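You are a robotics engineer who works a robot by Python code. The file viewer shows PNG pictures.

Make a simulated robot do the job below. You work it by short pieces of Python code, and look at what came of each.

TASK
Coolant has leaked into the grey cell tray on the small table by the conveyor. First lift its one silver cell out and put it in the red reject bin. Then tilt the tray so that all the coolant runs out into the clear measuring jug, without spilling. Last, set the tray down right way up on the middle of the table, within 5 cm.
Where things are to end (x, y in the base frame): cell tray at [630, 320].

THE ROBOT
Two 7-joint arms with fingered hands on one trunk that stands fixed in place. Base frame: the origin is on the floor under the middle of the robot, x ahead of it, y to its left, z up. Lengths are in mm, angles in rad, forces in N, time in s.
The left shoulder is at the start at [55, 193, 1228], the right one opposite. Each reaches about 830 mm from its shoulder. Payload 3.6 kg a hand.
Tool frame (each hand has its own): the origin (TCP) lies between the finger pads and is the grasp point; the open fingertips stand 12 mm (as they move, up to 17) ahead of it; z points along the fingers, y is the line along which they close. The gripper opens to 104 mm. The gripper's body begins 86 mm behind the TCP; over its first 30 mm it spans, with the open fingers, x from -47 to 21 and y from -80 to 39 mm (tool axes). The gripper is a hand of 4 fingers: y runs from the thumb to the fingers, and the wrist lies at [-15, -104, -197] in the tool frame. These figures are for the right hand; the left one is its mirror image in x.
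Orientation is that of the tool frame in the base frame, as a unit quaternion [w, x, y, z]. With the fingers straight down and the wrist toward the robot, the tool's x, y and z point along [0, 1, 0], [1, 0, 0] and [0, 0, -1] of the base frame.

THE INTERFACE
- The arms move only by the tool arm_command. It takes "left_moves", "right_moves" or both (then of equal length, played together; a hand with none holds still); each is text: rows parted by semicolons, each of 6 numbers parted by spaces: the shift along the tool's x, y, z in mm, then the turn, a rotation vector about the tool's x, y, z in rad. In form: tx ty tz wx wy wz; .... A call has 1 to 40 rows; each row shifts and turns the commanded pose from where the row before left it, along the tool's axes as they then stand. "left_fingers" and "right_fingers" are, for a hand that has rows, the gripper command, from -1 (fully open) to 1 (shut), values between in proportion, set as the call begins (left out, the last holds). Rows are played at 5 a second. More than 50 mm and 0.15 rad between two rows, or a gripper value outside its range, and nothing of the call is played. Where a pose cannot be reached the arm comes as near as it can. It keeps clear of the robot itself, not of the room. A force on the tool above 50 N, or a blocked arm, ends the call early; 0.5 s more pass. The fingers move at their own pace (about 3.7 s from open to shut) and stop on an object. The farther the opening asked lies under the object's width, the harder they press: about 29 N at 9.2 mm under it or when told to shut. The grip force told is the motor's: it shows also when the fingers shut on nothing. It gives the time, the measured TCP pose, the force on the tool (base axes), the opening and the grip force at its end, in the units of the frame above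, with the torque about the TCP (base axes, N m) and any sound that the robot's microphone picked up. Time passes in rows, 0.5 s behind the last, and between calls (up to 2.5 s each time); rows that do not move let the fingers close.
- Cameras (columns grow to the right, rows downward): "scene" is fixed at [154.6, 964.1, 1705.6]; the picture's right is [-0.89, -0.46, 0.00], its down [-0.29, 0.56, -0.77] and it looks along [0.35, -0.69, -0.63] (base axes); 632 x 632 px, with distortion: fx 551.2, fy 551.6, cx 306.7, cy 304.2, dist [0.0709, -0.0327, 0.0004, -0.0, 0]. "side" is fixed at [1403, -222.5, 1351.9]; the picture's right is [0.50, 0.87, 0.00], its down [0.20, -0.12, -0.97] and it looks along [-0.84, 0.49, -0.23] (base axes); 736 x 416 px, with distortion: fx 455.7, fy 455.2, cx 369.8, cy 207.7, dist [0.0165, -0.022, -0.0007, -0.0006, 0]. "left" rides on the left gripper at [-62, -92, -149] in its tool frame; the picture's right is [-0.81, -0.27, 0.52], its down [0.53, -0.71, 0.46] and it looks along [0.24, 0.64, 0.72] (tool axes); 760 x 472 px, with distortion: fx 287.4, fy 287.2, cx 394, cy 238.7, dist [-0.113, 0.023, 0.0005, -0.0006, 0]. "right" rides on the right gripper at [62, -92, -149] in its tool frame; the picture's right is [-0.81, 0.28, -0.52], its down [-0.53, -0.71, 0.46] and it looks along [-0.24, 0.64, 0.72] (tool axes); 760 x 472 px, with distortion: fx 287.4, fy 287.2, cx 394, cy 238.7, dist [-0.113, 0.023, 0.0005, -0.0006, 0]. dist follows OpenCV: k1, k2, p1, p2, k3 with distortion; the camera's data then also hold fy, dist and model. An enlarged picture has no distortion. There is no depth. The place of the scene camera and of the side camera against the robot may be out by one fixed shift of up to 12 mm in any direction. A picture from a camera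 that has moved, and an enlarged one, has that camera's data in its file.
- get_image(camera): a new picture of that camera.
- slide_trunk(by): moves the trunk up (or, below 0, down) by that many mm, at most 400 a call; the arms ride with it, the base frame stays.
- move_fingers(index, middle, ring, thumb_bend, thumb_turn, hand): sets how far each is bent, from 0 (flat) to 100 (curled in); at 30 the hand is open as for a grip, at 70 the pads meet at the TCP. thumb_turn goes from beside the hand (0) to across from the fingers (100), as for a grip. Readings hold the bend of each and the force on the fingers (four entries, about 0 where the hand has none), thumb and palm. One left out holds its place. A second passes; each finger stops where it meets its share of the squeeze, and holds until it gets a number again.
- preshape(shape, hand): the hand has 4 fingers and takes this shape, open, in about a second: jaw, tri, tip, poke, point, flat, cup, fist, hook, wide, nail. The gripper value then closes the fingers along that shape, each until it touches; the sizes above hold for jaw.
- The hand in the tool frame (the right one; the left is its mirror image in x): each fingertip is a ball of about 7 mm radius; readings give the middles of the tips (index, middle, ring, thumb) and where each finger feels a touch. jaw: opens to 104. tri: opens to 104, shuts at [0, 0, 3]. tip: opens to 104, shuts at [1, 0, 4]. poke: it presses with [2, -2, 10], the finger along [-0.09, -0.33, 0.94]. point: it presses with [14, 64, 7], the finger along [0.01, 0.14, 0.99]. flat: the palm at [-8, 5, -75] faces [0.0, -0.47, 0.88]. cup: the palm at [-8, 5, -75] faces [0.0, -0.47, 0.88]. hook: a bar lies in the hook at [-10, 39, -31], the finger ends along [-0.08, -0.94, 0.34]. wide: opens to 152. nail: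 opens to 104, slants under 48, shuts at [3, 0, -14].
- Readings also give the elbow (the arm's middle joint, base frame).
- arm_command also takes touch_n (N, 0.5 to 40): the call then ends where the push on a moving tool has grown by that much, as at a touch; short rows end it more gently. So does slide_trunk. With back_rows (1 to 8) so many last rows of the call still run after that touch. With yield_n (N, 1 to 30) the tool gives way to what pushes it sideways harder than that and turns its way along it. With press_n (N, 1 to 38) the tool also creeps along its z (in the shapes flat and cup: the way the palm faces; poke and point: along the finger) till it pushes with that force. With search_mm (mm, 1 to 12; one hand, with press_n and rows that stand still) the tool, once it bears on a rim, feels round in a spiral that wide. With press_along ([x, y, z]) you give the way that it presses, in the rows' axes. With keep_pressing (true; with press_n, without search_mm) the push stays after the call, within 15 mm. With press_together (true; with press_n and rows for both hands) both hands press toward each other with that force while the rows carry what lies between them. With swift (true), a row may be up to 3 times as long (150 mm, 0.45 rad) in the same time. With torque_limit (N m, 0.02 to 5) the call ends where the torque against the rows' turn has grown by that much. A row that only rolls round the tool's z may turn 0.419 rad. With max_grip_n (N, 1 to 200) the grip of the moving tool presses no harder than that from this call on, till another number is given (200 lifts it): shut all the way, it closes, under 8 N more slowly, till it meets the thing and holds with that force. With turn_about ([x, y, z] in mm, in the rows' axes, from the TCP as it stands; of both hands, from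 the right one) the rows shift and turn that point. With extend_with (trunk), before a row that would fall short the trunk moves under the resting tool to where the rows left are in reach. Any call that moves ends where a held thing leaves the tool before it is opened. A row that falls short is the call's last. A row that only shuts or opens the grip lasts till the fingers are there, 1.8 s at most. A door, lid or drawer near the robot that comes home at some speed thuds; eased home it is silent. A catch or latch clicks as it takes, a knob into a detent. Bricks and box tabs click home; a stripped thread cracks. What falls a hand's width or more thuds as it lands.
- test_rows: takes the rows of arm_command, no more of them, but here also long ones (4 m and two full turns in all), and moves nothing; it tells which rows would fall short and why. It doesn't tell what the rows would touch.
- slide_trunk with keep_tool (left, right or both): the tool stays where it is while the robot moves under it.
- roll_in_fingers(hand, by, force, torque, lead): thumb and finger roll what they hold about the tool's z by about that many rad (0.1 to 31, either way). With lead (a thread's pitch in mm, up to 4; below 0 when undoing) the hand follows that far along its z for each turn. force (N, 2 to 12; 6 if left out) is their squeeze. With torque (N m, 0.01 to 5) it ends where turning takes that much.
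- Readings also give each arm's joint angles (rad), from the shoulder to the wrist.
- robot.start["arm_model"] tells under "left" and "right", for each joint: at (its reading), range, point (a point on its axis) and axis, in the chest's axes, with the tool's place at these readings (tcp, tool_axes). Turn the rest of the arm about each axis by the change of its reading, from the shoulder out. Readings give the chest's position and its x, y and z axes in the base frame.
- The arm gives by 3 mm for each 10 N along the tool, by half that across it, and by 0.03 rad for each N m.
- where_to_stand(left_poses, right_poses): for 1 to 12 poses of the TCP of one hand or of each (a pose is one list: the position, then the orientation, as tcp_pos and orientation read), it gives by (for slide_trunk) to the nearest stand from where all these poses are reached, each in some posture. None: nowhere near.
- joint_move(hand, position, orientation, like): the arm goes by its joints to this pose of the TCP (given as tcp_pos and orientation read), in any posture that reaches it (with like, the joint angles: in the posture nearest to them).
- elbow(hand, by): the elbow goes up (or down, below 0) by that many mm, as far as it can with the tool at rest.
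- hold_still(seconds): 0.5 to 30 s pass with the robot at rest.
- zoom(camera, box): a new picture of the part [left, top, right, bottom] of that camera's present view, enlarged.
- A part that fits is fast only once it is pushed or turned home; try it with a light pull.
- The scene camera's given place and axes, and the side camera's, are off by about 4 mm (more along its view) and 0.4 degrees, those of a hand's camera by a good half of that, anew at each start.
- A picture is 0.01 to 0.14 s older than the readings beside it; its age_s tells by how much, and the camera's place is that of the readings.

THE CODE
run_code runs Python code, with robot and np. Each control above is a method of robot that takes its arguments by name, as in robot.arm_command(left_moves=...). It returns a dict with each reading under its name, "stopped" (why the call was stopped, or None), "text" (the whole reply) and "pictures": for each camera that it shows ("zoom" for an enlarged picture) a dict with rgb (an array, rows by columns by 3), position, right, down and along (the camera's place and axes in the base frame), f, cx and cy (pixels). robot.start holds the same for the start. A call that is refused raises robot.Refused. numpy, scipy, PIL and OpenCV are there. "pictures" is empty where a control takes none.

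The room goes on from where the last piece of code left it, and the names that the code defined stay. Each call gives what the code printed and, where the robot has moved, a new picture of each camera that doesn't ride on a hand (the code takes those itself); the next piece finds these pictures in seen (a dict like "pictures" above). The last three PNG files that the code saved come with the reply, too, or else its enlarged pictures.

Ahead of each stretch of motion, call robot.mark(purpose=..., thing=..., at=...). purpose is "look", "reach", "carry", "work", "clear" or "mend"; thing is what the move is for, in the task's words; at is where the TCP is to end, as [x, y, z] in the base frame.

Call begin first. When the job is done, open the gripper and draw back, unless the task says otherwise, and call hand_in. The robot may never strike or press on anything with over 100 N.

Request:
begin()

```text
The code runs in /workdir/runs/start0.
time: 0.0
left_tcp_pos: [328.0, 359.3, 1344.5]
left_orientation: [0.0, 0.707, 0.707, 0.0]
left_force: [-0.9, 0.6, 0.1]
left_moment: [0.0, -0.01, -0.02]
left_grip_width: 103.8
left_gripper_force: 0.1
left_shape: jaw
left_bend: [30.0, 30.0, 30.0, 30.0, 97.0]
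left_finger forces: [0.0, 0.0, 0.0, 0.1, 0.1, 0.1]
left_fingertips: [[-6.3, 58.1, 3.1], [11.3, 59.1, 3.2], [27.7, 59.8, 0.0], [0.0, -59.2, 2.1]]
left_joint angles: [0.773, 1.929, 0.503, 1.885, 1.969, -1.663, 0.469]
left_elbow: [34.3, 478.7, 1352.4]
right_tcp_pos: [484.0, 25.1, 1388.3]
right_orientation: [0.0, 0.707, 0.707, 0.0]
right_force: [0.1, -0.1, 0.4]
right_moment: [-0.01, 0.02, 0.02]
right_grip_width: 103.8
right_gripper_force: 0.0
right_shape: jaw
right_bend: [30.0, 30.0, 30.0, 30.0, 97.0]
right_finger forces: [0.0, 0.0, 0.1, 0.0, 0.0, 0.0]
right_fingertips: [[6.0, 58.5, 2.6], [-11.1, 58.7, 3.6], [-27.7, 58.9, -0.2], [0.2, -58.6, 2.5]]
right_joint angles: [2.496, 0.112, -1.054, 1.227, 1.274, -1.998, 1.023]
right_elbow: [317.4, -202.0, 1396.8]
trunk travel left (down, up): [-456.0, 80.0]
chest position: [36.1, -0.0, 1234.0]
chest axes: [[0.9243, 0.0002, -0.3816], [-0.0002, 1.0, 0.0], [0.3816, 0.0001, 0.9243]]
at 0 s; pictures: scene, side
```

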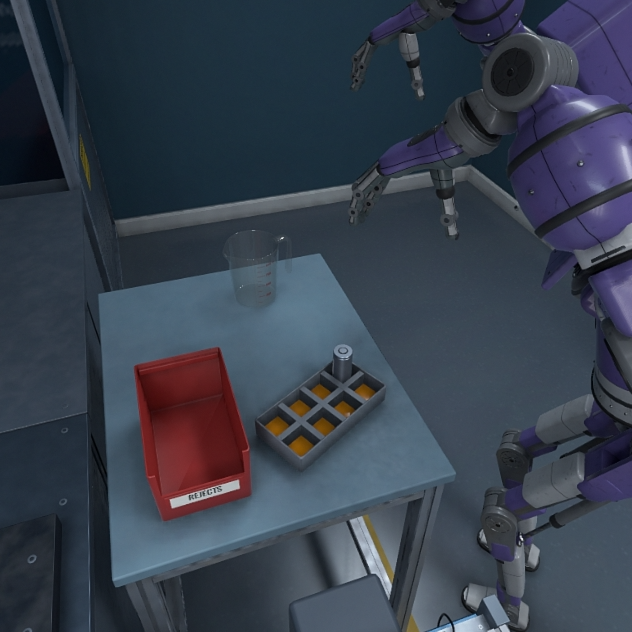

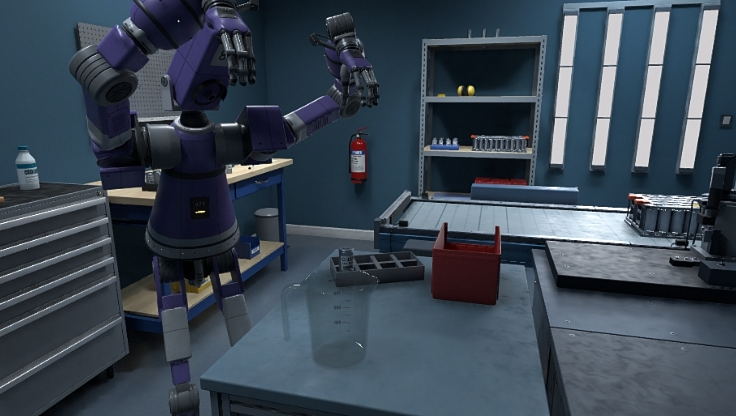

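```python
from PIL import Image
import json
print(robot.start.keys())
print(robot.start['arm_model'])
for k,v in robot.start['pictures'].items():
    print(k,{a:b for a,b in v.items() if a!='rgb'})
z1=robot.zoom(camera='scene',box=[240,325,400,485])
z2=robot.zoom(camera='side',box=[315,230,435,300])
z3=robot.zoom(camera='scene',box=[205,210,315,320])
for z in (z1,z2,z3):
    p=z['pictures']['zoom']; print(p['rgb'].shape,{a:b for a,b in p.items() if a!='rgb'})
```

```text
dict_keys(['stopped', 'text', 'time', 'left_tcp_pos', 'left_orientation', 'left_force', 'left_moment', 'left_grip_width', 'left_gripper_force', 'left_shape', 'left_bend', 'left_finger forces', 'left_fingertips', 'left_joint angles', 'left_elbow', 'right_tcp_pos', 'right_orientation', 'right_force', 'right_moment', 'right_grip_width', 'right_gripper_force', 'right_shape', 'right_bend', 'right_finger forces', 'right_fingertips', 'right_joint angles', 'right_elbow', 'trunk travel left (down, up)', 'chest position', 'chest axes', 'pictures', 'arm_model'])
{'left': {'at': [0.77266, 1.92859, 0.503, 1.88513, 1.96803, -1.66295, 0.46932], 'range': [[-1.15192, 2.96706], [-0.40143, 2.56563], [-2.56563, 2.56563], [0.03491, 2.51327], [-2.86234, 2.86234], [-2.00713, 2.00713], [-3.00197, 3.00197]], 'point': [[20.0, 124.6, 0.0], [20.0, 192.6, 0.0], [-2.9, 280.3, 23.5], [-47.2, 479.9, 105.5], [-16.8, 462.9, 195.7], [56.1, 374.8, 354.6], [103.5, 374.8, 326.6]], 'axis': [[0.0, -1.0, 0.0], [0.716, 0.0, 0.6981], [0.2444, -0.9367, -0.2507], [0.918, 0.3068, -0.2512], [-0.3725, 0.4501, -0.8116], [-0.2298, -0.892, -0.3893], [-0.861, -0.0001, 0.5085]], 'slides': [False, False, False, False, False, False, False], 'tcp': [228.0, 359.8, 212.1], 'tool_axes': [[-0.0003, 1.0, -0.0002], [0.9243, 0.0003, 0.3816], [0.3816, -0.0001, -0.9243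]]}, 'right': {'at': [2.4953, 0.111, -1.0547, 1.22766, 1.27374, -1.99753, 1.02206], 'range': [[-1.15192, 2.96706], [-0.40143, 2.56563], [-2.56563, 2.56563], [0.03491, 2.51327], [-2.86234, 2.86234], [-2.00713, 2.00713], [-3.00197, 3.00197]], 'point': [[20.0, -124.6, 0.0], [20.0, -192.6, 0.0], [76.0, -203.0, 74.3], [196.9, -202.0, 258.5], [206.0, -141.9, 333.6], [183.5, 10.2, 454.9], [230.9, 10.2, 426.9]], 'axis': [[0.0, -1.0, 0.0], [0.7984, 0.0, -0.6022], [0.5985, -0.1108, 0.7934], [-0.7273, -0.4905, 0.4801], [-0.1151, 0.7767, 0.6193], [0.4341, -0.5214, 0.7346], [0.861, 0.0002, -0.5087]], 'slides': [False, False, False, False, False, False, False], 'tcp': [355.3, 25.2, 312.4], 'tool_axes': [[-0.0002, 1.0, -0.0001], [0.9244, 0.0002, 0.3815], [0.3815, 0.0, -0.9244]]}}
scene {'position': array([ 154.6,  964.1, 1705.6]), 'right': array([-0.8904, -0.4551,  0.    ]), 'down': array([-0.288 ,  0.5634, -0.7743]), 'along': array([ 0.3524, -0.6895, -0.6328]), 'f': 551.2, 'cx': 306.7, 'cy': 304.2, 'fy': 551.6, 'dist': array([ 0.0709, -0.0327,  0.0004, -0.    ,  0.    ]), 'model': 'radial', 'age_s': 0.039}
right {'position': array([ 393.2,   88.1, 1536.4]), 'right': array([ 0.2755, -0.8103,  0.5174]), 'down': array([-0.7128, -0.5332, -0.4556]), 'along': array([ 0.645 , -0.2432, -0.7245]), 'f': 287.4, 'cx': 394.0, 'cy': 238.7, 'fy': 287.2, 'dist': array([-0.113 ,  0.023 ,  0.0005, -0.0006,  0.    ]), 'model': 'radial', 'age_s': 0.022}
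left {'position': array([ 234.9,  297.3, 1492.9]), 'right': array([-0.2745, -0.8105, -0.5173]), 'down': array([-0.7142,  0.5322, -0.4546]), 'along': array([ 0.6438,  0.2447, -0.725 ]), 'f': 287.4, 'cx': 394.0, 'cy': 238.7, 'fy': 287.2, 'dist': array([-0.113 ,  0.023 ,  0.0005, -0.0006,  0.    ]), 'model': 'radial', 'age_s': 0.042}
side {'position': array([1403. , -222.5, 1351.9]), 'right': array([0.5015, 0.8651, 0.    ]), 'down': array([ 0.201 , -0.1165, -0.9726]), 'along': array([-0.8415,  0.4878, -0.2323]), 'f': 455.7, 'cx': 369.8, 'cy': 207.7, 'fy': 455.2, 'dist': array([ 0.0165, -0.022 , -0.0007, -0.0006,  0.    ]), 'model': 'radial', 'age_s': 0.045}
(632, 632, 3) {'position': array([ 154.6,  964.1, 1705.6]), 'right': array([-0.8904, -0.4551,  0.    ]), 'down': array([-0.288 ,  0.5634, -0.7743]), 'along': array([ 0.3524, -0.6895, -0.6328]), 'f': 2181.2, 'cx': 263.5, 'cy': -79.8, 'age_s': 0.039}
(416, 736, 3) {'position': array([1403. , -222.5, 1351.9]), 'right': array([0.5015, 0.8651, 0.    ]), 'down': array([ 0.201 , -0.1165, -0.9726]), 'along': array([-0.8415,  0.4878, -0.2323]), 'f': 2704.9, 'cx': 336.9, 'cy': -132.7, 'age_s': 0.045}
(632, 632, 3) {'position': array([ 154.6,  964.1, 1705.6]), 'right': array([-0.8904, -0.4551,  0.    ]), 'down': array([-0.288 ,  0.5634, -0.7743]), 'along': array([ 0.3524, -0.6895, -0.6328]), 'f': 3174.6, 'cx': 584.0, 'cy': 540.8, 'age_s': 0.039}
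at 0 s; pictures: 002_zoom.png, 003_zoom.png, 004_zoom.png
```

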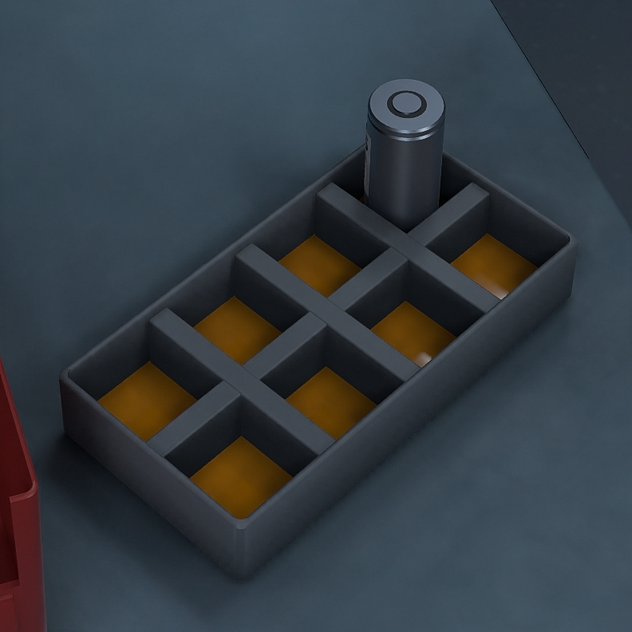

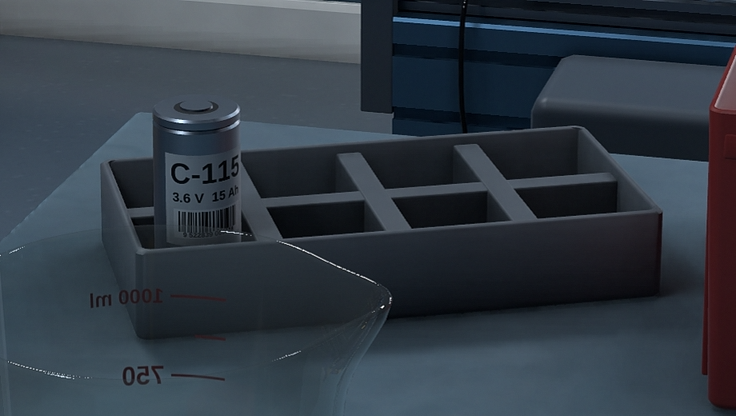

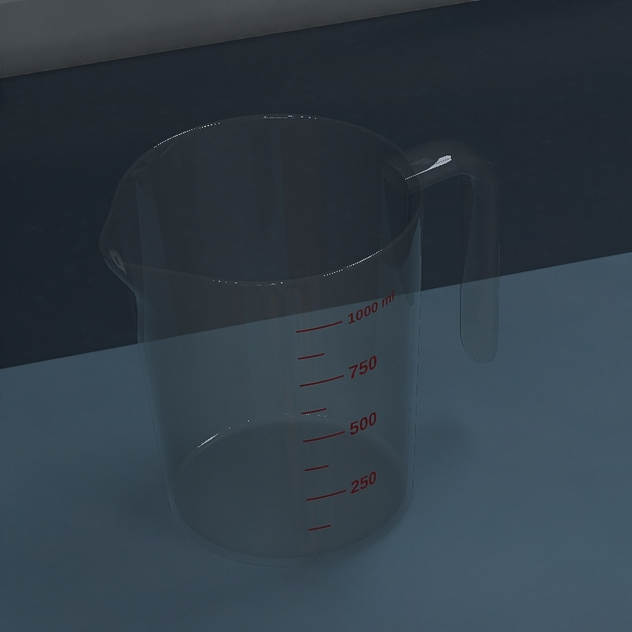

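```python
import cv2
from scipy.spatial.transform import Rotation as R
np.set_printoptions(precision=3,suppress=True,linewidth=150)
def ray(p,u,v):
    if 'dist' in p and p['dist'] is not None:
        K=np.array([[p['f'],0,p['cx']],[0,p.get('fy',p['f']),p['cy']],[0,0,1]])
        x,y=cv2.undistortPointsIter(np.array([[[u,v]]],float),K,np.array(p['dist'],float),None,None,(3,100,1e-9))[0,0]
    else:
        x=(u-p['cx'])/p['f'];y=(v-p['cy'])/p['f']
    d=p['right']*x+p['down']*y+p['along'];return np.array(p['position'],float),d/np.linalg.norm(d)
def tri(*obs):
    A=np.zeros((3,3));b=np.zeros(3);rs=[ray(*o) for o in obs]
    for o,d in rs:
        M=np.eye(3)-np.outer(d,d);A+=M;b+=M@o
    X=np.linalg.solve(A,b)
    return X,[round(float(np.linalg.norm(np.cross(X-o,d))),1) for o,d in rs]
def onz(p,u,v,z):
    o,d=ray(p,u,v);return o+d*(z-o[2])/d[2]
def proj(p,X):
    X=np.atleast_2d(X)-p['position'];c=np.stack([X@p['right'],X@p['down'],X@p['along']],1)
    K=np.array([[p['f'],0,p['cx']],[0,p.get('fy',p['f']),p['cy']],[0,0,1]])
    d=np.array(p['dist'],float) if p.get('dist') is not None else np.zeros(5)
    return cv2.projectPoints(c,np.zeros(3),np.zeros(3),K,d)[0][:,0]
P1=z1['pictures']['zoom'];P2=z2['pictures']['zoom'];P3=z3['pictures']['zoom']
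S=robot.start['pictures']
for n,a,b in [('A',(60,377),(662,211)),('B',(243,527),(579,126)),('C',(577,238),(103,161)),('celltop',(406,103),(196,106)),('Abot',(63,430),(660,293)),('Cbot',(571,292),(103,243))]:
    print(n,tri((P1,*a),(P2,*b)))
print('table corner',tri((S['scene'],320,254),(S['side'],201,377)))
print('table corner2',tri((S['scene'],456,474),(P2,138,113)))
z4=robot.zoom(camera='side',box=[230,255,440,375]);P4=z4['pictures']['zoom']
z5=robot.zoom(camera='side',box=[390,215,560,311]);P5=z5['pictures']['zoom']
z6=robot.zoom(camera='scene',box=[100,335,300,535]);P6=z6['pictures']['zoom']
```

```text
A (array([518.338, 452.181, 935.58 ]), [0.6, 0.6])
B (array([409.377, 485.184, 936.318]), [0.4, 0.4])
C (array([342.67 , 269.687, 936.504]), [0.4, 0.4])
celltop (array([432.148, 272.166, 988.038]), [0.7, 0.7])
Abot (array([519.022, 452.226, 897.845]), [0.3, 0.3])
Cbot (array([342.474, 268.728, 897.12 ]), [0.2, 0.2])
table corner (array([ 670.185, -124.632,  893.432]), [2.1, 2.1])
table corner2 (array([178.814, 366.572, 895.24 ]), [0.4, 0.4])
at 0 s; pictures: 005_zoom.png, 006_zoom.png, 007_zoom.png
```

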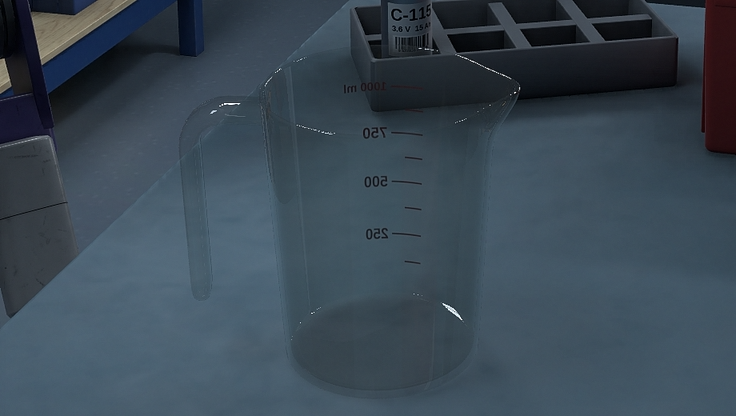

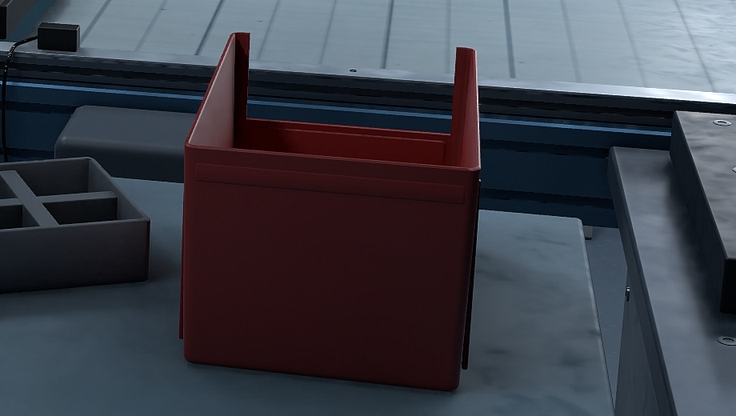

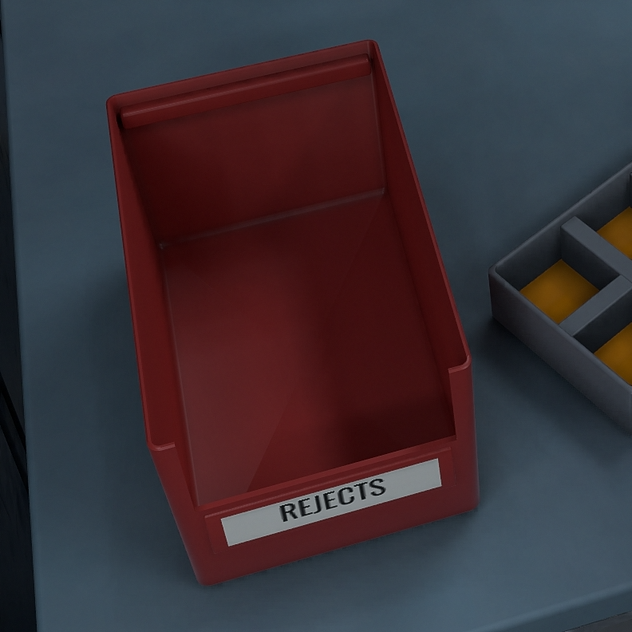

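```python
for n,a,b in [('bin1',(375,42),(187,146)),('bin2',(108,100),(479,171)),('bin3',(469,364),(233,34)),('bin4',(150,448),(476,49))]:
    print(n,tri((P6,*a),(P5,*b)))
print('bin bot',onz(P6,204,586,896),onz(P6,479,508,896),onz(P5,186,360,896),onz(P5,457,390,896))
for uv in [(320,254),(99,295),(113,581),(456,474)]: print('table',onz(S['scene'],*uv,896))
print('D',onz(P2,140,253,936), onz(P2,140,339,897))
print('spout',tri((P3,101,247),(P4,520,88)))
print('handle bottom',tri((P3,479,360),(P4,202,299)))
print('1000',tri((P3,342,322),(P4,391,87)), '250',tri((P3,345,491),(P4,392,233)))
def enh(p,name,lo=1,hi=99,s=2):
    a=p['rgb'].astype(float);l,h=np.percentile(a,[lo,hi]);a=np.clip((a-l)/(h-l),0,1)*255
    Image.fromarray(a.astype(np.uint8)).resize((a.shape[1]*s,a.shape[0]*s),Image.LANCZOS).save(name)
enh(P3,'j1.png');enh(P4,'j2.png')
Image.fromarray(np.vstack([S['left']['rgb'],S['right']['rgb']])).save('h.png')
```

```text
bin1 (array([ 620.013,  397.709, 1019.819]), [0.3, 0.3])
bin2 (array([ 724.512,  501.505, 1019.279]), [1.1, 1.1])
bin3 (array([ 458.55 ,  559.202, 1020.421]), [0.6, 0.6])
bin4 (array([ 562.566,  663.443, 1020.994]), [2.0, 2.0])
bin bot [560.624 656.525 896.   ] [462.194 558.128 896.   ] [618.111 403.948 896.   ] [718.99  504.136 896.   ]
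table [ 668.725 -118.099  896.   ]
table [1055.16   273.382  896.   ]
table [567.987 759.256 896.   ]
table [179.005 367.581 896.   ]
D [450.828 235.135 936.   ] [448.904 235.344 897.   ]
spout (array([ 763.414,  167.54 , 1041.42 ]), [0.6, 0.6])
handle bottom (array([683.   ,  23.86 , 924.009]), [1.7, 1.7])
1000 (array([ 677.416,  138.045, 1016.913]), [1.3, 1.3]) 250 (array([682.21 , 135.156, 932.479]), [1.5, 1.5])
at 0 s; pictures: j1.png, j2.png, h.png
```

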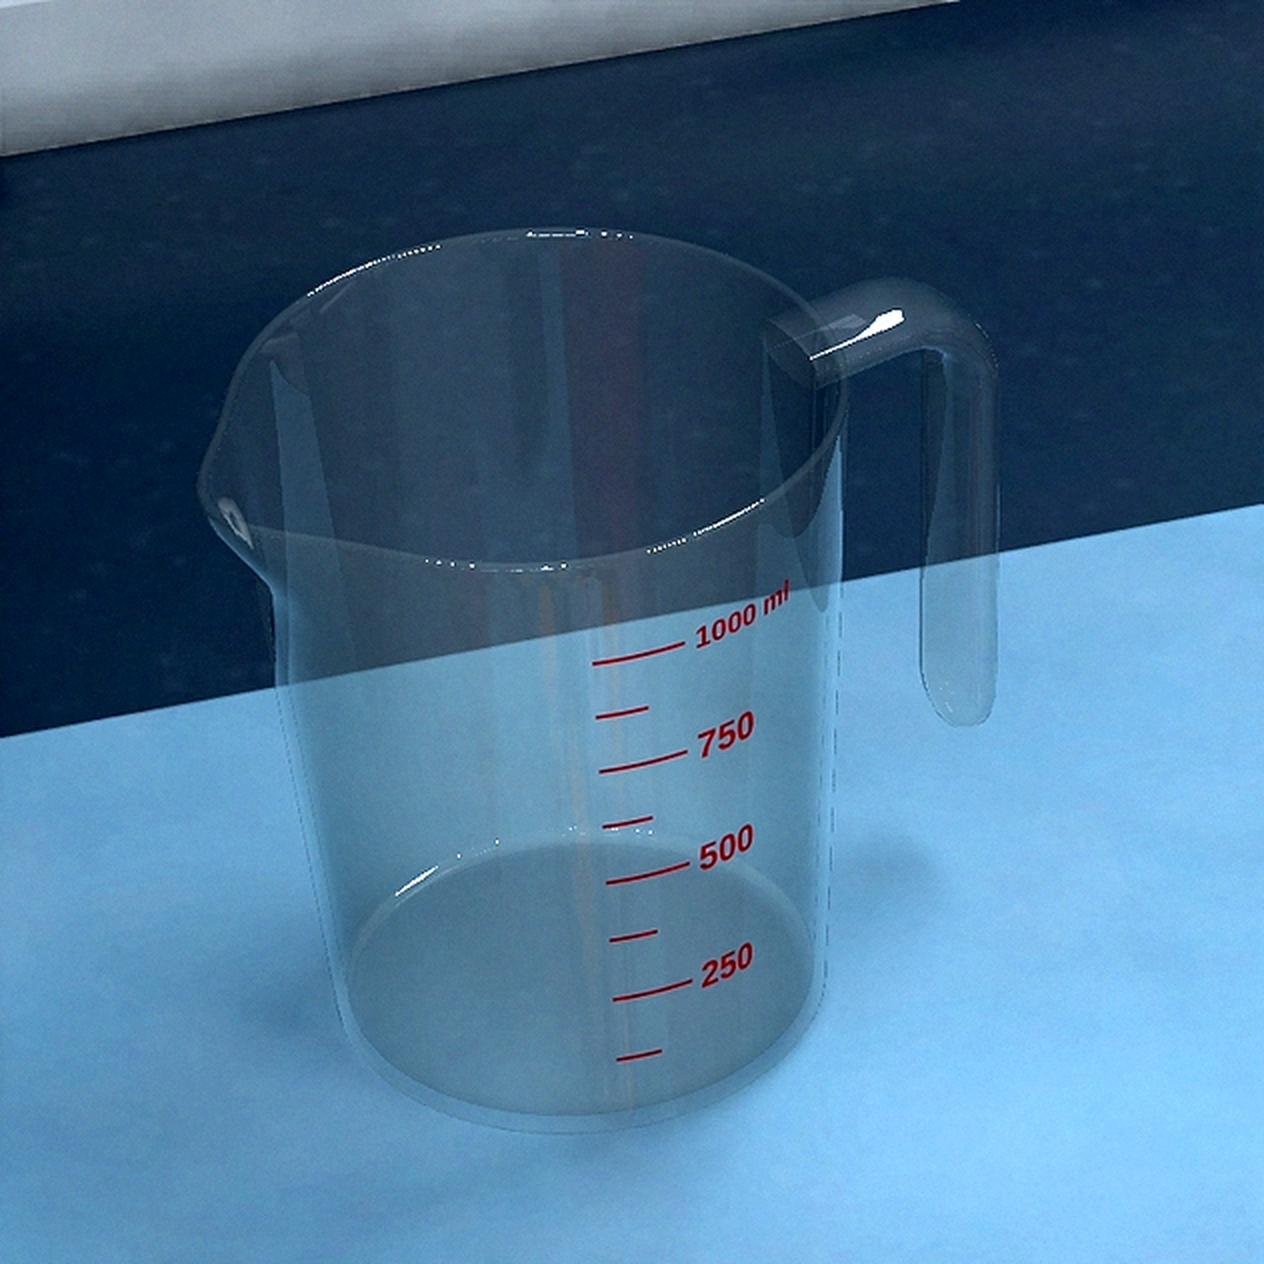

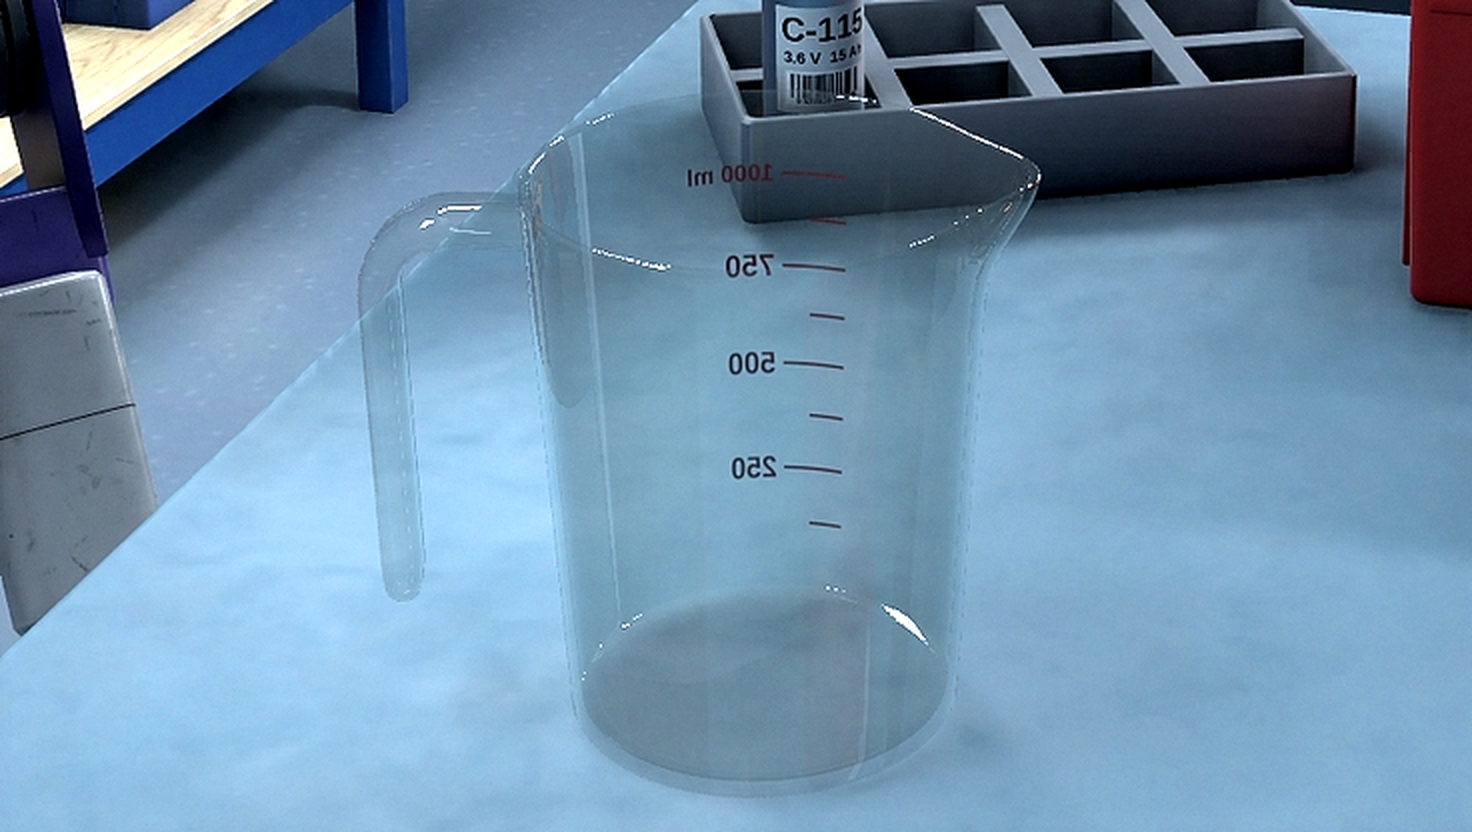

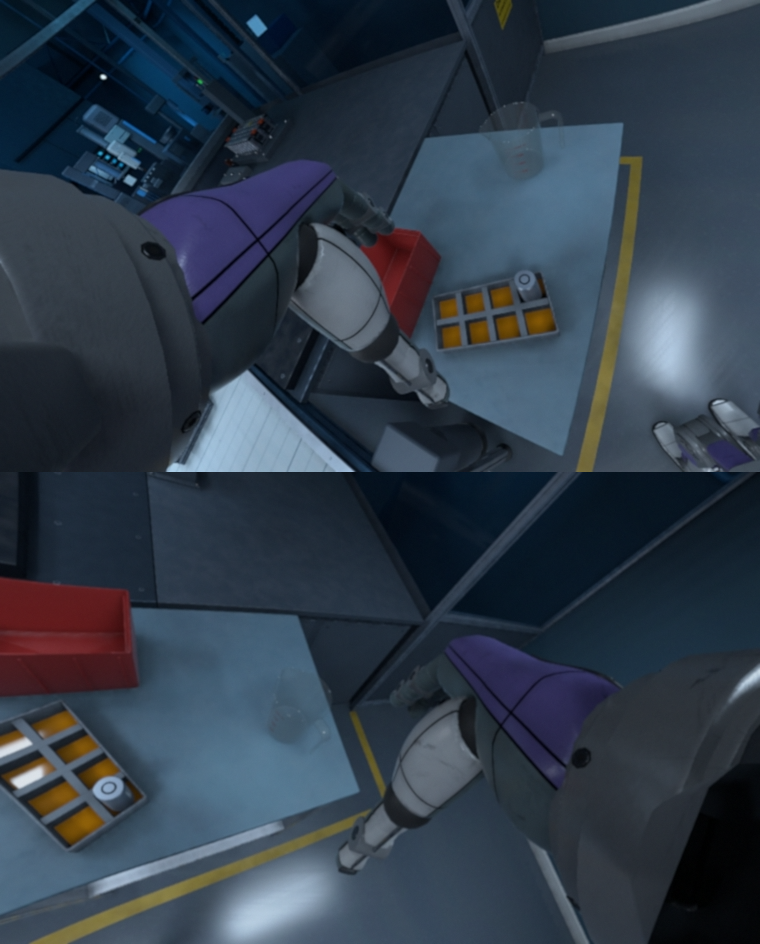

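```python
zl=robot.zoom(camera='left',box=[415,260,575,360]);PL=zl['pictures']['zoom']
zr=robot.zoom(camera='right',box=[0,225,250,380]);PR=zr['pictures']['zoom']
zl2=robot.zoom(camera='left',box=[450,90,630,200]);PL2=zl2['pictures']['zoom']
for p in (PL,PR,PL2): print({a:b for a,b in p.items() if a!='rgb'})
pts=np.array([[518.3,452.2,935.6],[409.4,485.2,936.3],[342.7,269.7,936.5],[450.8,235.1,936],[432.1,272.2,988]])
print(proj(PL,pts));print(proj(PR,pts))
```

```text
{'position': array([ 234.9,  297.3, 1492.9]), 'right': array([-0.275, -0.81 , -0.517]), 'down': array([-0.714,  0.532, -0.455]), 'along': array([ 0.644,  0.245, -0.725]), 'f': 1254.2, 'cx': -88.7, 'cy': -93.3, 'age_s': 0.042}
{'position': array([ 393.2,   88.1, 1536.4]), 'right': array([ 0.276, -0.81 ,  0.517]), 'down': array([-0.713, -0.533, -0.456]), 'along': array([ 0.645, -0.243, -0.725]), 'f': 709.5, 'cx': 1125.4, 'cy': 55.5, 'age_s': 0.022}
{'position': array([ 234.9,  297.3, 1492.9]), 'right': array([-0.275, -0.81 , -0.517]), 'down': array([-0.714,  0.532, -0.455]), 'along': array([ 0.644,  0.245, -0.725]), 'f': 1056.6, 'cx': -207.5, 'cy': 613.0, 'age_s': 0.042}
[[ 81.938 174.618]
 [107.148 416.55 ]
 [666.462 340.682]
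 [575.177  63.302]
 [497.088 100.752]]
[[ 176.867   39.589]
 [-152.178  157.504]
 [ 190.77   476.735]
 [ 452.48   306.048]
 [ 332.165  288.399]]
at 0 s; pictures: 008_zoom.png, 009_zoom.png, 010_zoom.png
```

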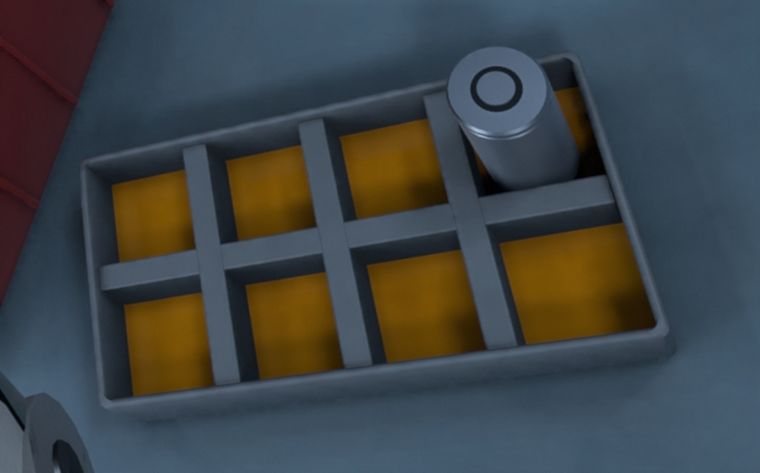

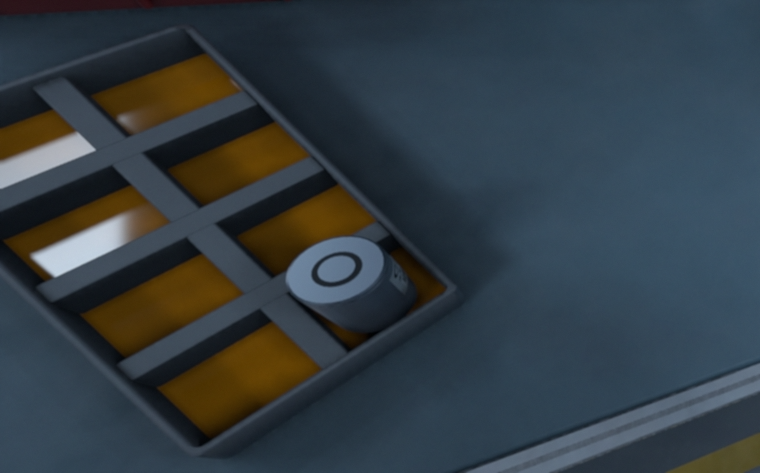

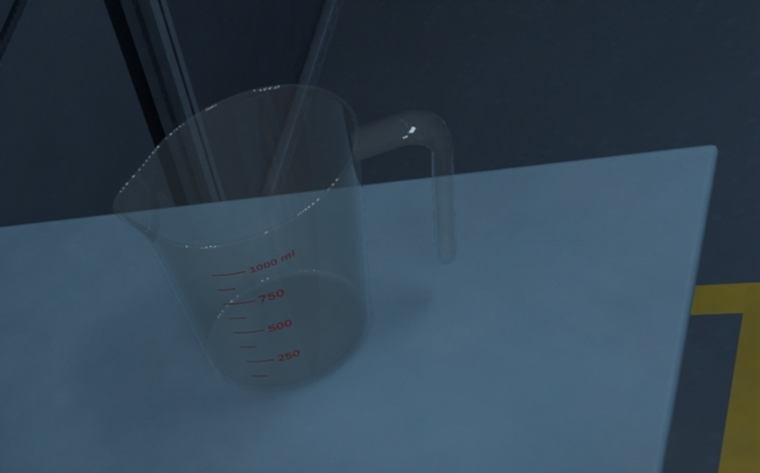

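```python
from scipy.optimize import least_squares
oL=[(83,162),(104,405),(666,331),(574,55),(496,88)]
oR=[(185,28),None,(198,453),(456,289),(336,269)]
for i in (0,2,3,4): print(tri((PL,*oL[i]),(PR,*oR[i])),pts[i])
def res(s):
    r=[]
    for i in range(5):
        for p,o in ((PL,oL[i]),(PR,oR[i])):
            if o is None: continue
            a,d=ray(p,*o); r+=list(np.cross(pts[i]+s-a,d))
    for X,o in (((763.4,167.5,1041.4),(114,206)),((683,23.9,924),(447,263)),((677.4,138,1016.9),(245,271)),((682.2,135.2,932.5),(275,360))):
        a,d=ray(PL2,*o); r+=list(np.cross(np.array(X)+s-a,d))
    return np.array(r)
s=least_squares(res,np.zeros(3));print(s.x,np.abs(s.fun).max(),s.fun.std())
# jug rim
rim1=[(310,292),(370,260),(440,243),(560,231),(630,235),(720,258),(845,400),(765,500),(700,535),(650,551),(550,568),(480,567)]
rim2=[(527,168),(560,137),(600,118),(600,253),(660,268),(850,98),(720,95)]
def res2(q):
    r=[]
    for p,L in ((P3,rim1),(P4,rim2)):
        for u,v in L:
            X=onz(p,u/2-.25,v/2-.25,q[2]); r.append(np.hypot(*(X[:2]-q[:2]))-q[3])
    return r
j=least_squares(res2,[725,105,1040,58]);print(j.x,j.fun)
bot1=[(345,1030),(420,1100),(560,1132),(700,1108),(800,1040),(826,980)]
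bot2=[(570,700),(620,765),(750,796),(880,775),(955,700)]
def res3(q):
    r=[]
    for p,L in ((P3,bot1),(P4,bot2)):
        for u,v in L:
            X=onz(p,u/2-.25,v/2-.25,896); r.append(np.hypot(*(X[:2]-q[:2]))-q[2])
    return r
j2=least_squares(res3,[725,105,50]);print(j2.x,j2.fun)
print('cell dia',np.linalg.norm(onz(P1,368,103,988)-onz(P1,445,103,988)))
# liquid level and divider height
print('liq corner',tri((P1,151,361),(dict(PL,position=PL['position']-s.x),113,184)))
print('div',tri((P1,150,319),(dict(PL,position=PL['position']-s.x),184,148)))
z7=robot.zoom(camera='scene',box=[250,395,340,485]);P7=z7['pictures']['zoom'];enh(P7,'t1.png')
enh(P2,'t2.png')
```

```text
(array([522.409, 448.88 , 942.883]), [2.4, 2.4]) [518.3 452.2 935.6]
(array([348.447, 270.845, 941.973]), [4.6, 4.6]) [342.7 269.7 936.5]
(array([455.621, 236.406, 941.45 ]), [4.1, 4.1]) [450.8 235.1 936. ]
(array([436.752, 272.491, 996.458]), [3.9, 3.9]) [432.1 272.2 988. ]
[ 4.887 -0.502  3.08 ] 5.052838479012934 2.1811067410551104
[ 725.797  107.819 1040.622   59.128] [ 0.864  1.216 -0.49  -1.544 -1.705 -2.567 -1.758 -1.72  -0.676 -0.338  0.572  0.5    2.351  2.436  2.349  0.627  0.766 -0.978  0.094]
[726.965 106.12   49.614] [ 1.719  0.641 -0.039 -0.612 -0.869 -0.819  2.776 -0.098 -1.749 -0.494 -0.456]
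cell dia 36.307674735451904
liq corner (array([485.41 , 434.853, 951.849]), [5.5, 5.5])
div (array([500.45 , 401.093, 930.771]), [0.4, 0.4])
at 0 s; pictures: t1.png, t2.png
```

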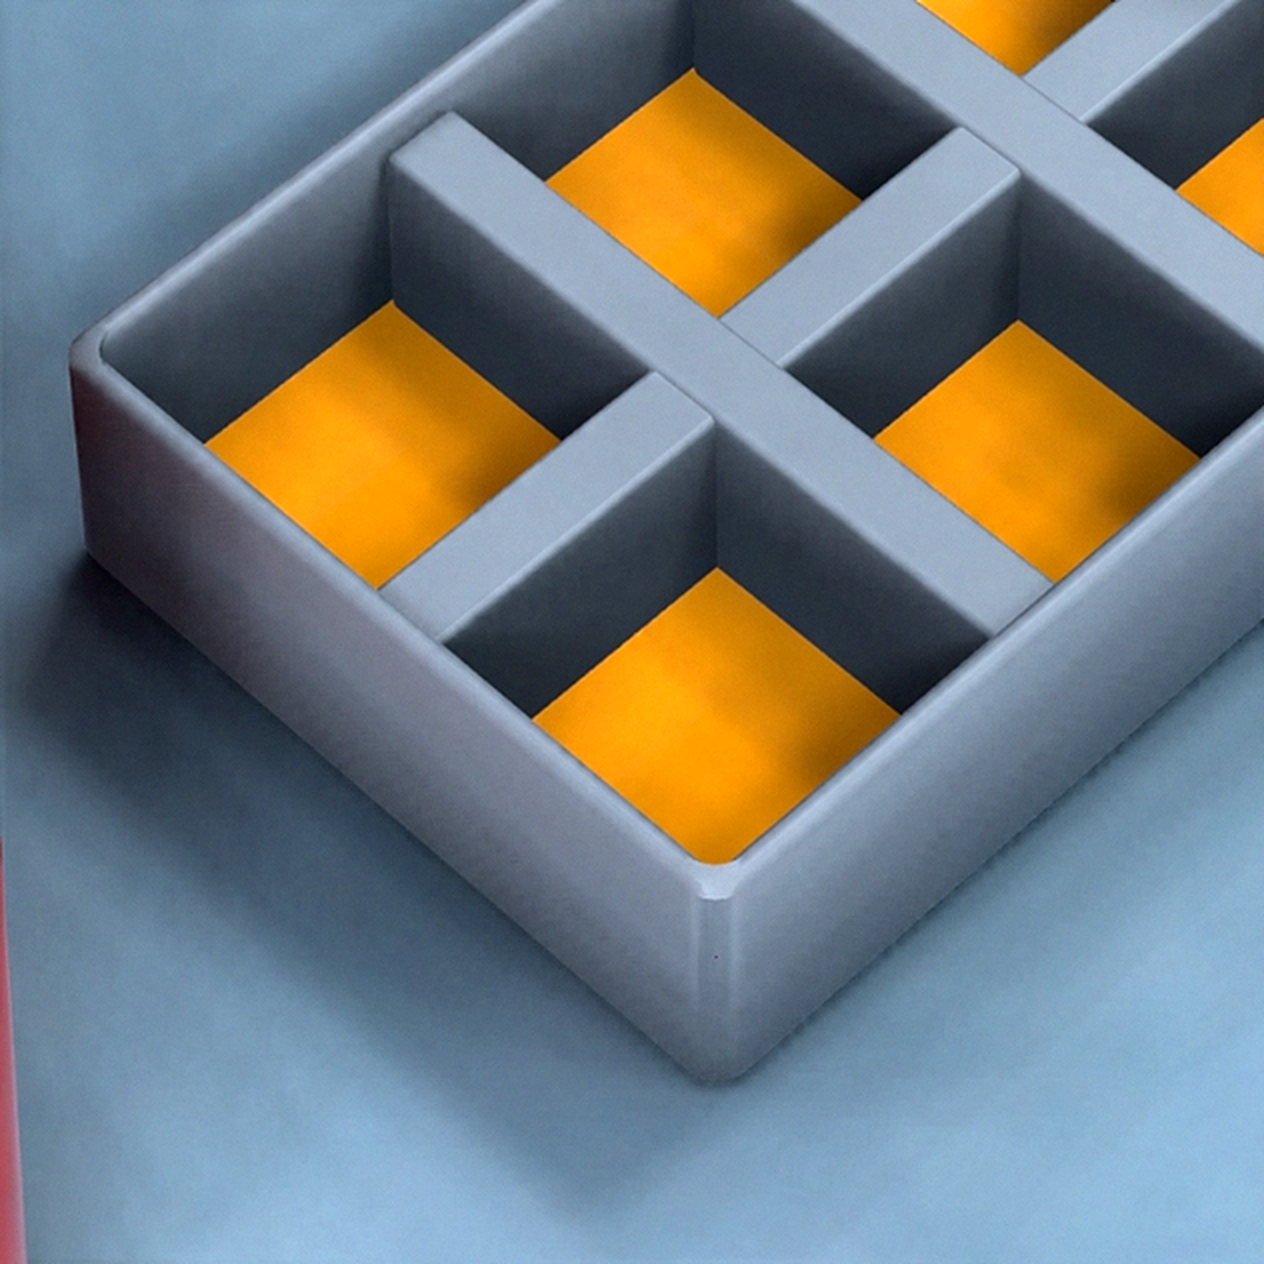

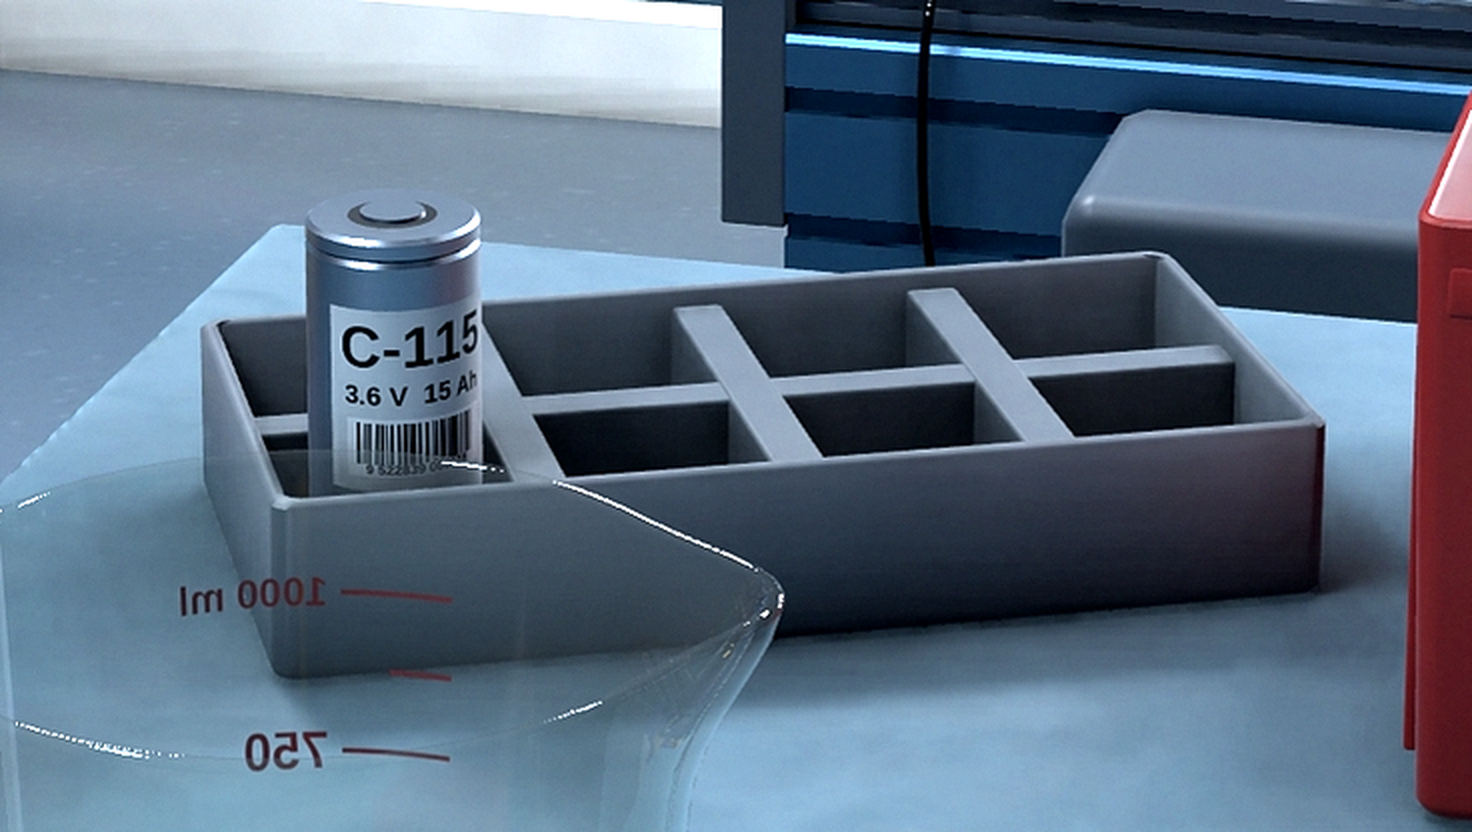

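```python
SH=np.array([5,-0.5,3.5])
def fix(p): 
    return dict(p,position=np.array(p['position'])+SH)
za=robot.zoom(camera='scene',box=[335,80,515,260]);Pa=fix(za['pictures']['zoom']);enh(Pa,'a.png')
zb=robot.zoom(camera='side',box=[180,0,400,124]);Pb=fix(zb['pictures']['zoom']);enh(Pb,'b.png')
def q2R(q): return R.from_quat([q[1],q[2],q[3],q[0]]).as_matrix()
def R2q(M):
    q=R.from_matrix(M).as_quat();return [float(q[3]),float(q[0]),float(q[1]),float(q[2])]
st=robot.start
tips=np.array(st['left_tcp_pos'])+np.array(st['left_fingertips'])@q2R(st['left_orientation']).T
print(tips,proj(Pa,tips)*2,proj(Pb,tips)*2)
tips=np.array(st['right_tcp_pos'])+np.array(st['right_fingertips'])@q2R(st['right_orientation']).T
print(proj(Pb,tips)*2)
```

```text
[[ 386.1  353.  1341.4]
 [ 387.1  370.6 1341.3]
 [ 387.8  387.  1344.5]
 [ 268.8  359.3 1342.4]] [[ 206.984  909.573]
 [ 165.392  951.343]
 [ 127.531  976.037]
 [ 811.942 1072.739]] [[1231.279  699.326]
 [1273.294  699.34 ]
 [1311.652  690.434]
 [1103.316  693.663]]
[[493.987 548.115]
 [432.626 550.756]
 [370.691 535.104]
 [365.616 559.242]]
at 0 s; pictures: a.png, b.png
```

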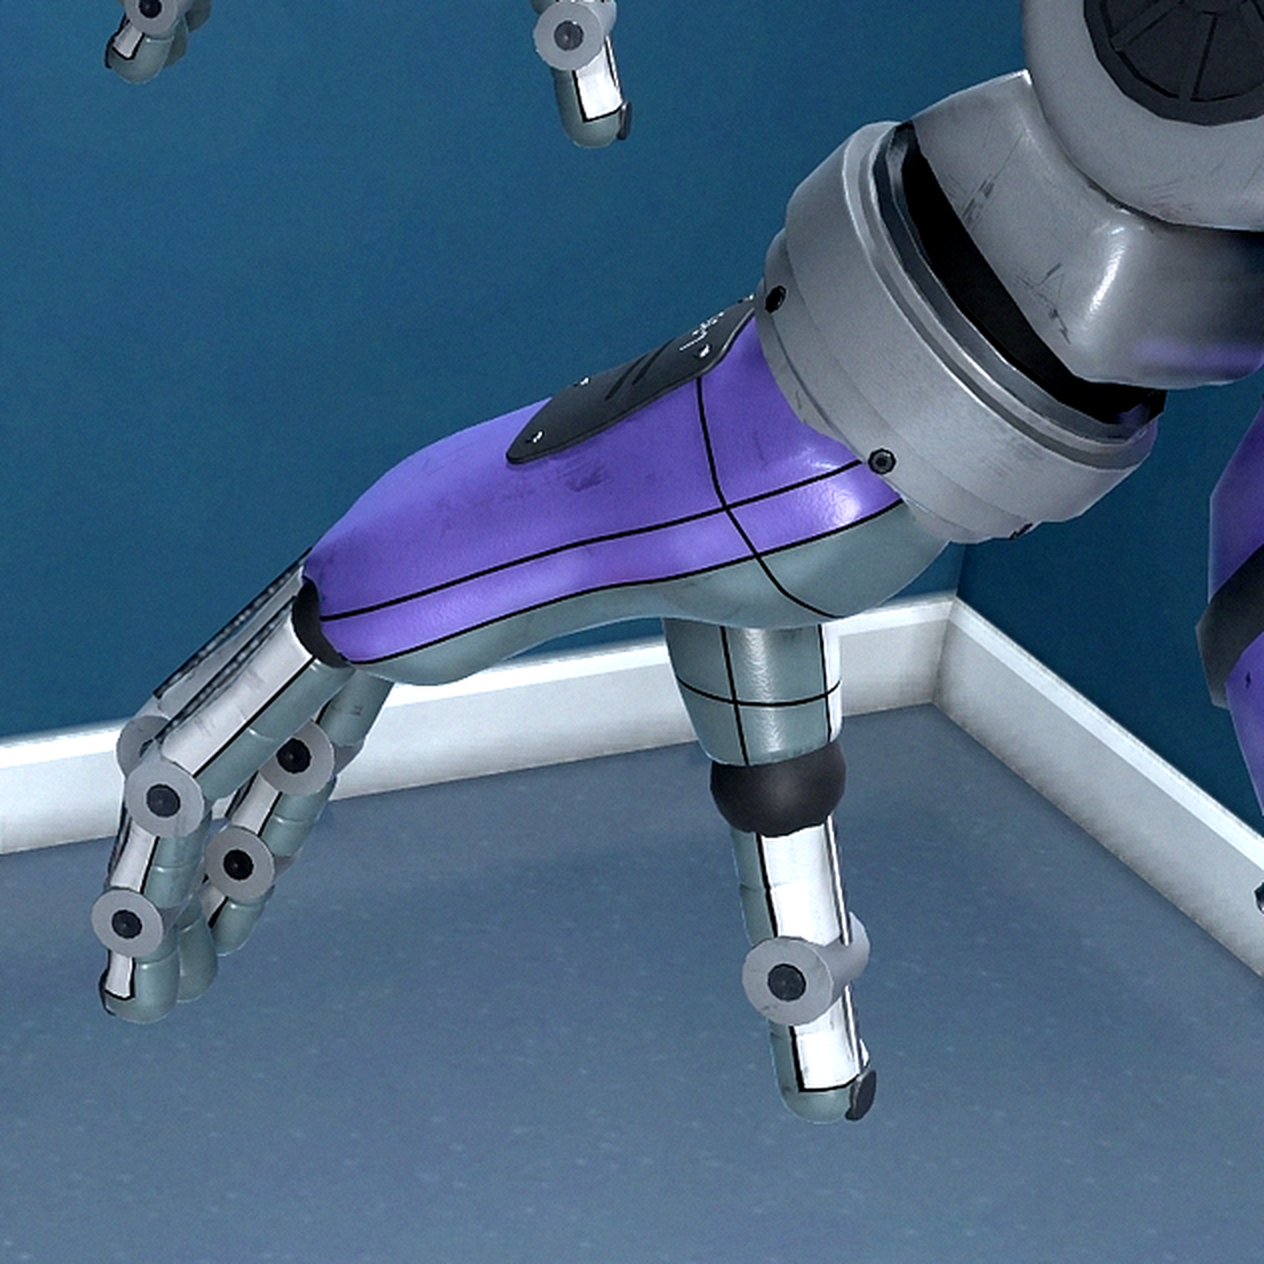

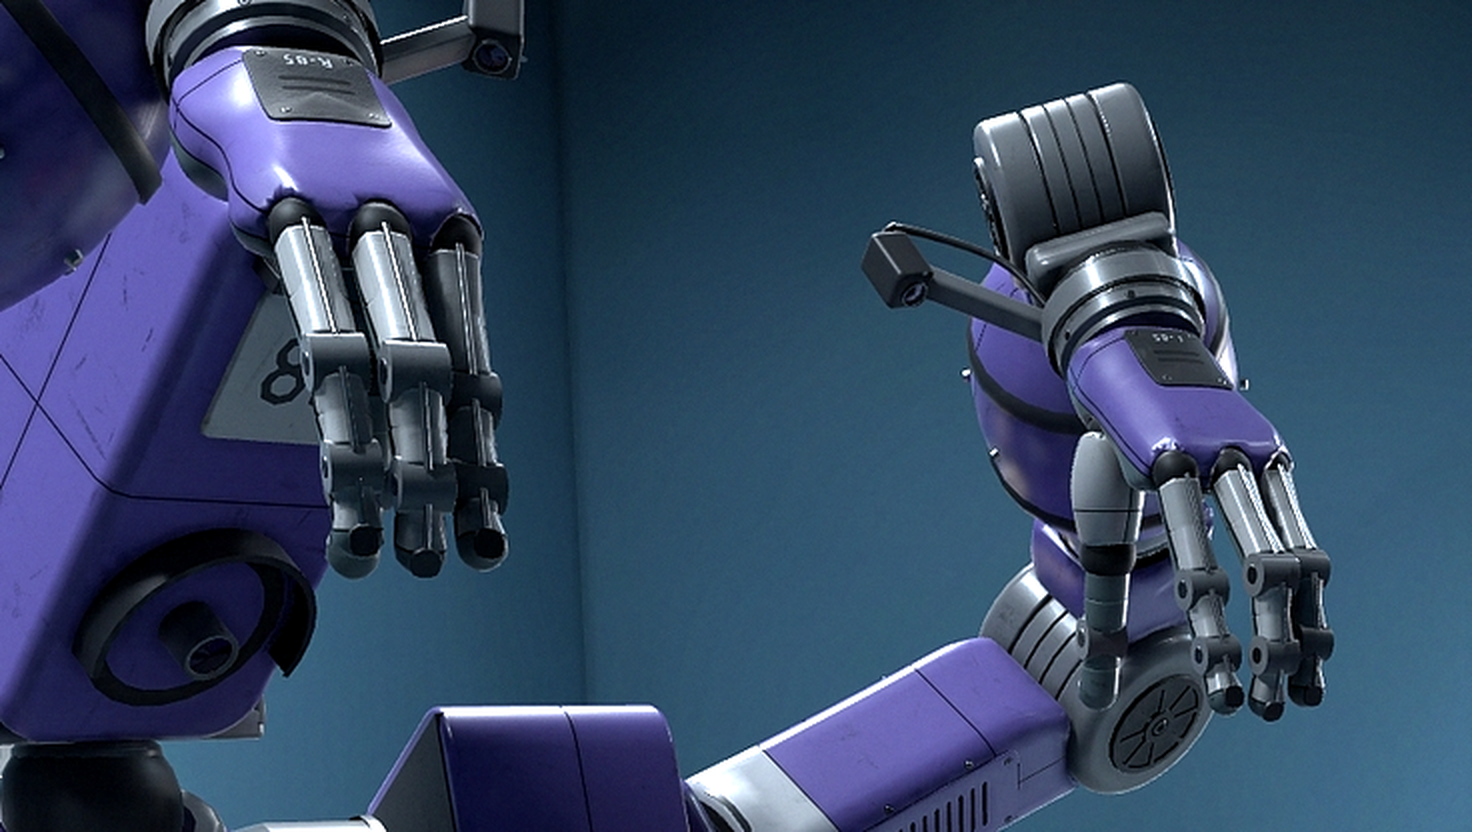

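```python
def ony(p,u,v,y):
    o,d=ray(p,u,v);return o+d*(y-o[1])/d[1]
T=np.array(st['left_tcp_pos']);Rl=q2R(st['left_orientation'])
for n,uv,y in [('th tip',(822,1082),359.3),('th ip',(802,968),359.3),('th mcp',(778,785),359.3),('ring tip',(140,988),387),('ring dip',(126,923),397),('ring pip',(163,800),399),('ring mcp',(335,620),396)]:
    print(n,(ony(Pa,uv[0]/2,uv[1]/2,y)-T)@Rl)
AM=st['arm_model']
def fk(hand,q,cp,cA):
    m=AM[hand];Rm=np.eye(3);t=np.zeros(3);P=[]
    for i in range(7):
        p=np.array(m['point'][i]);a=np.array(m['axis'][i]);a=a/np.linalg.norm(a)
        P.append(Rm@p+t)
        Ri=cv2.Rodrigues(a*(q[i]-m['at'][i]))[0]
        t=t+Rm@(p-Ri@p);Rm=Rm@Ri
    C=np.array(cA).T
    return C@(Rm@np.array(m['tcp'])+t)+cp, C@Rm@np.array(m['tool_axes']).T, np.array(P)@C.T+cp
cp0=np.array(st['chest position']);cA0=np.array(st['chest axes'])
print(fk('left',st['left_joint angles'],cp0,cA0))
def down(yaw):
    y=np.array([np.cos(yaw),np.sin(yaw),0]);z=np.array([0,0,-1.]);return np.stack([np.cross(y,z),y,z],1)
D=np.deg2rad
r=robot.where_to_stand(left_poses=[[437,272,975]+R2q(down(D(-17))),[596,530,980]+R2q(down(D(45))),[435,360,920]+R2q(down(D(-17))),[640,305,920]+R2q(down(D(-50)))])
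print(r['text'])
```

```text
th tip [  0.    -61.219   3.468]
th ip [  0.    -54.145 -17.625]
th mcp [ -0.    -44.591 -50.451]
ring tip [27.7   57.234  1.837]
ring dip [ 37.7    56.738 -16.801]
ring pip [ 39.7    50.503 -43.411]
ring mcp [ 36.7    23.733 -81.175]
(array([ 327.543,  359.715, 1343.175]), array([[ 0.,  1., -0.],
       [ 1., -0., -0.],
       [-0., -0., -1.]]), array([[  54.561,  124.604, 1226.368],
       [  54.547,  192.604, 1226.368],
       [  42.307,  280.288, 1256.857],
       [  32.55 ,  479.851, 1349.627],
       [  95.049,  462.86 , 1421.417],
       [ 223.059,  374.786, 1540.494],
       [ 256.182,  374.766, 1496.522]]))
by: -100.0
at 0 s; pictures: scene, side
```

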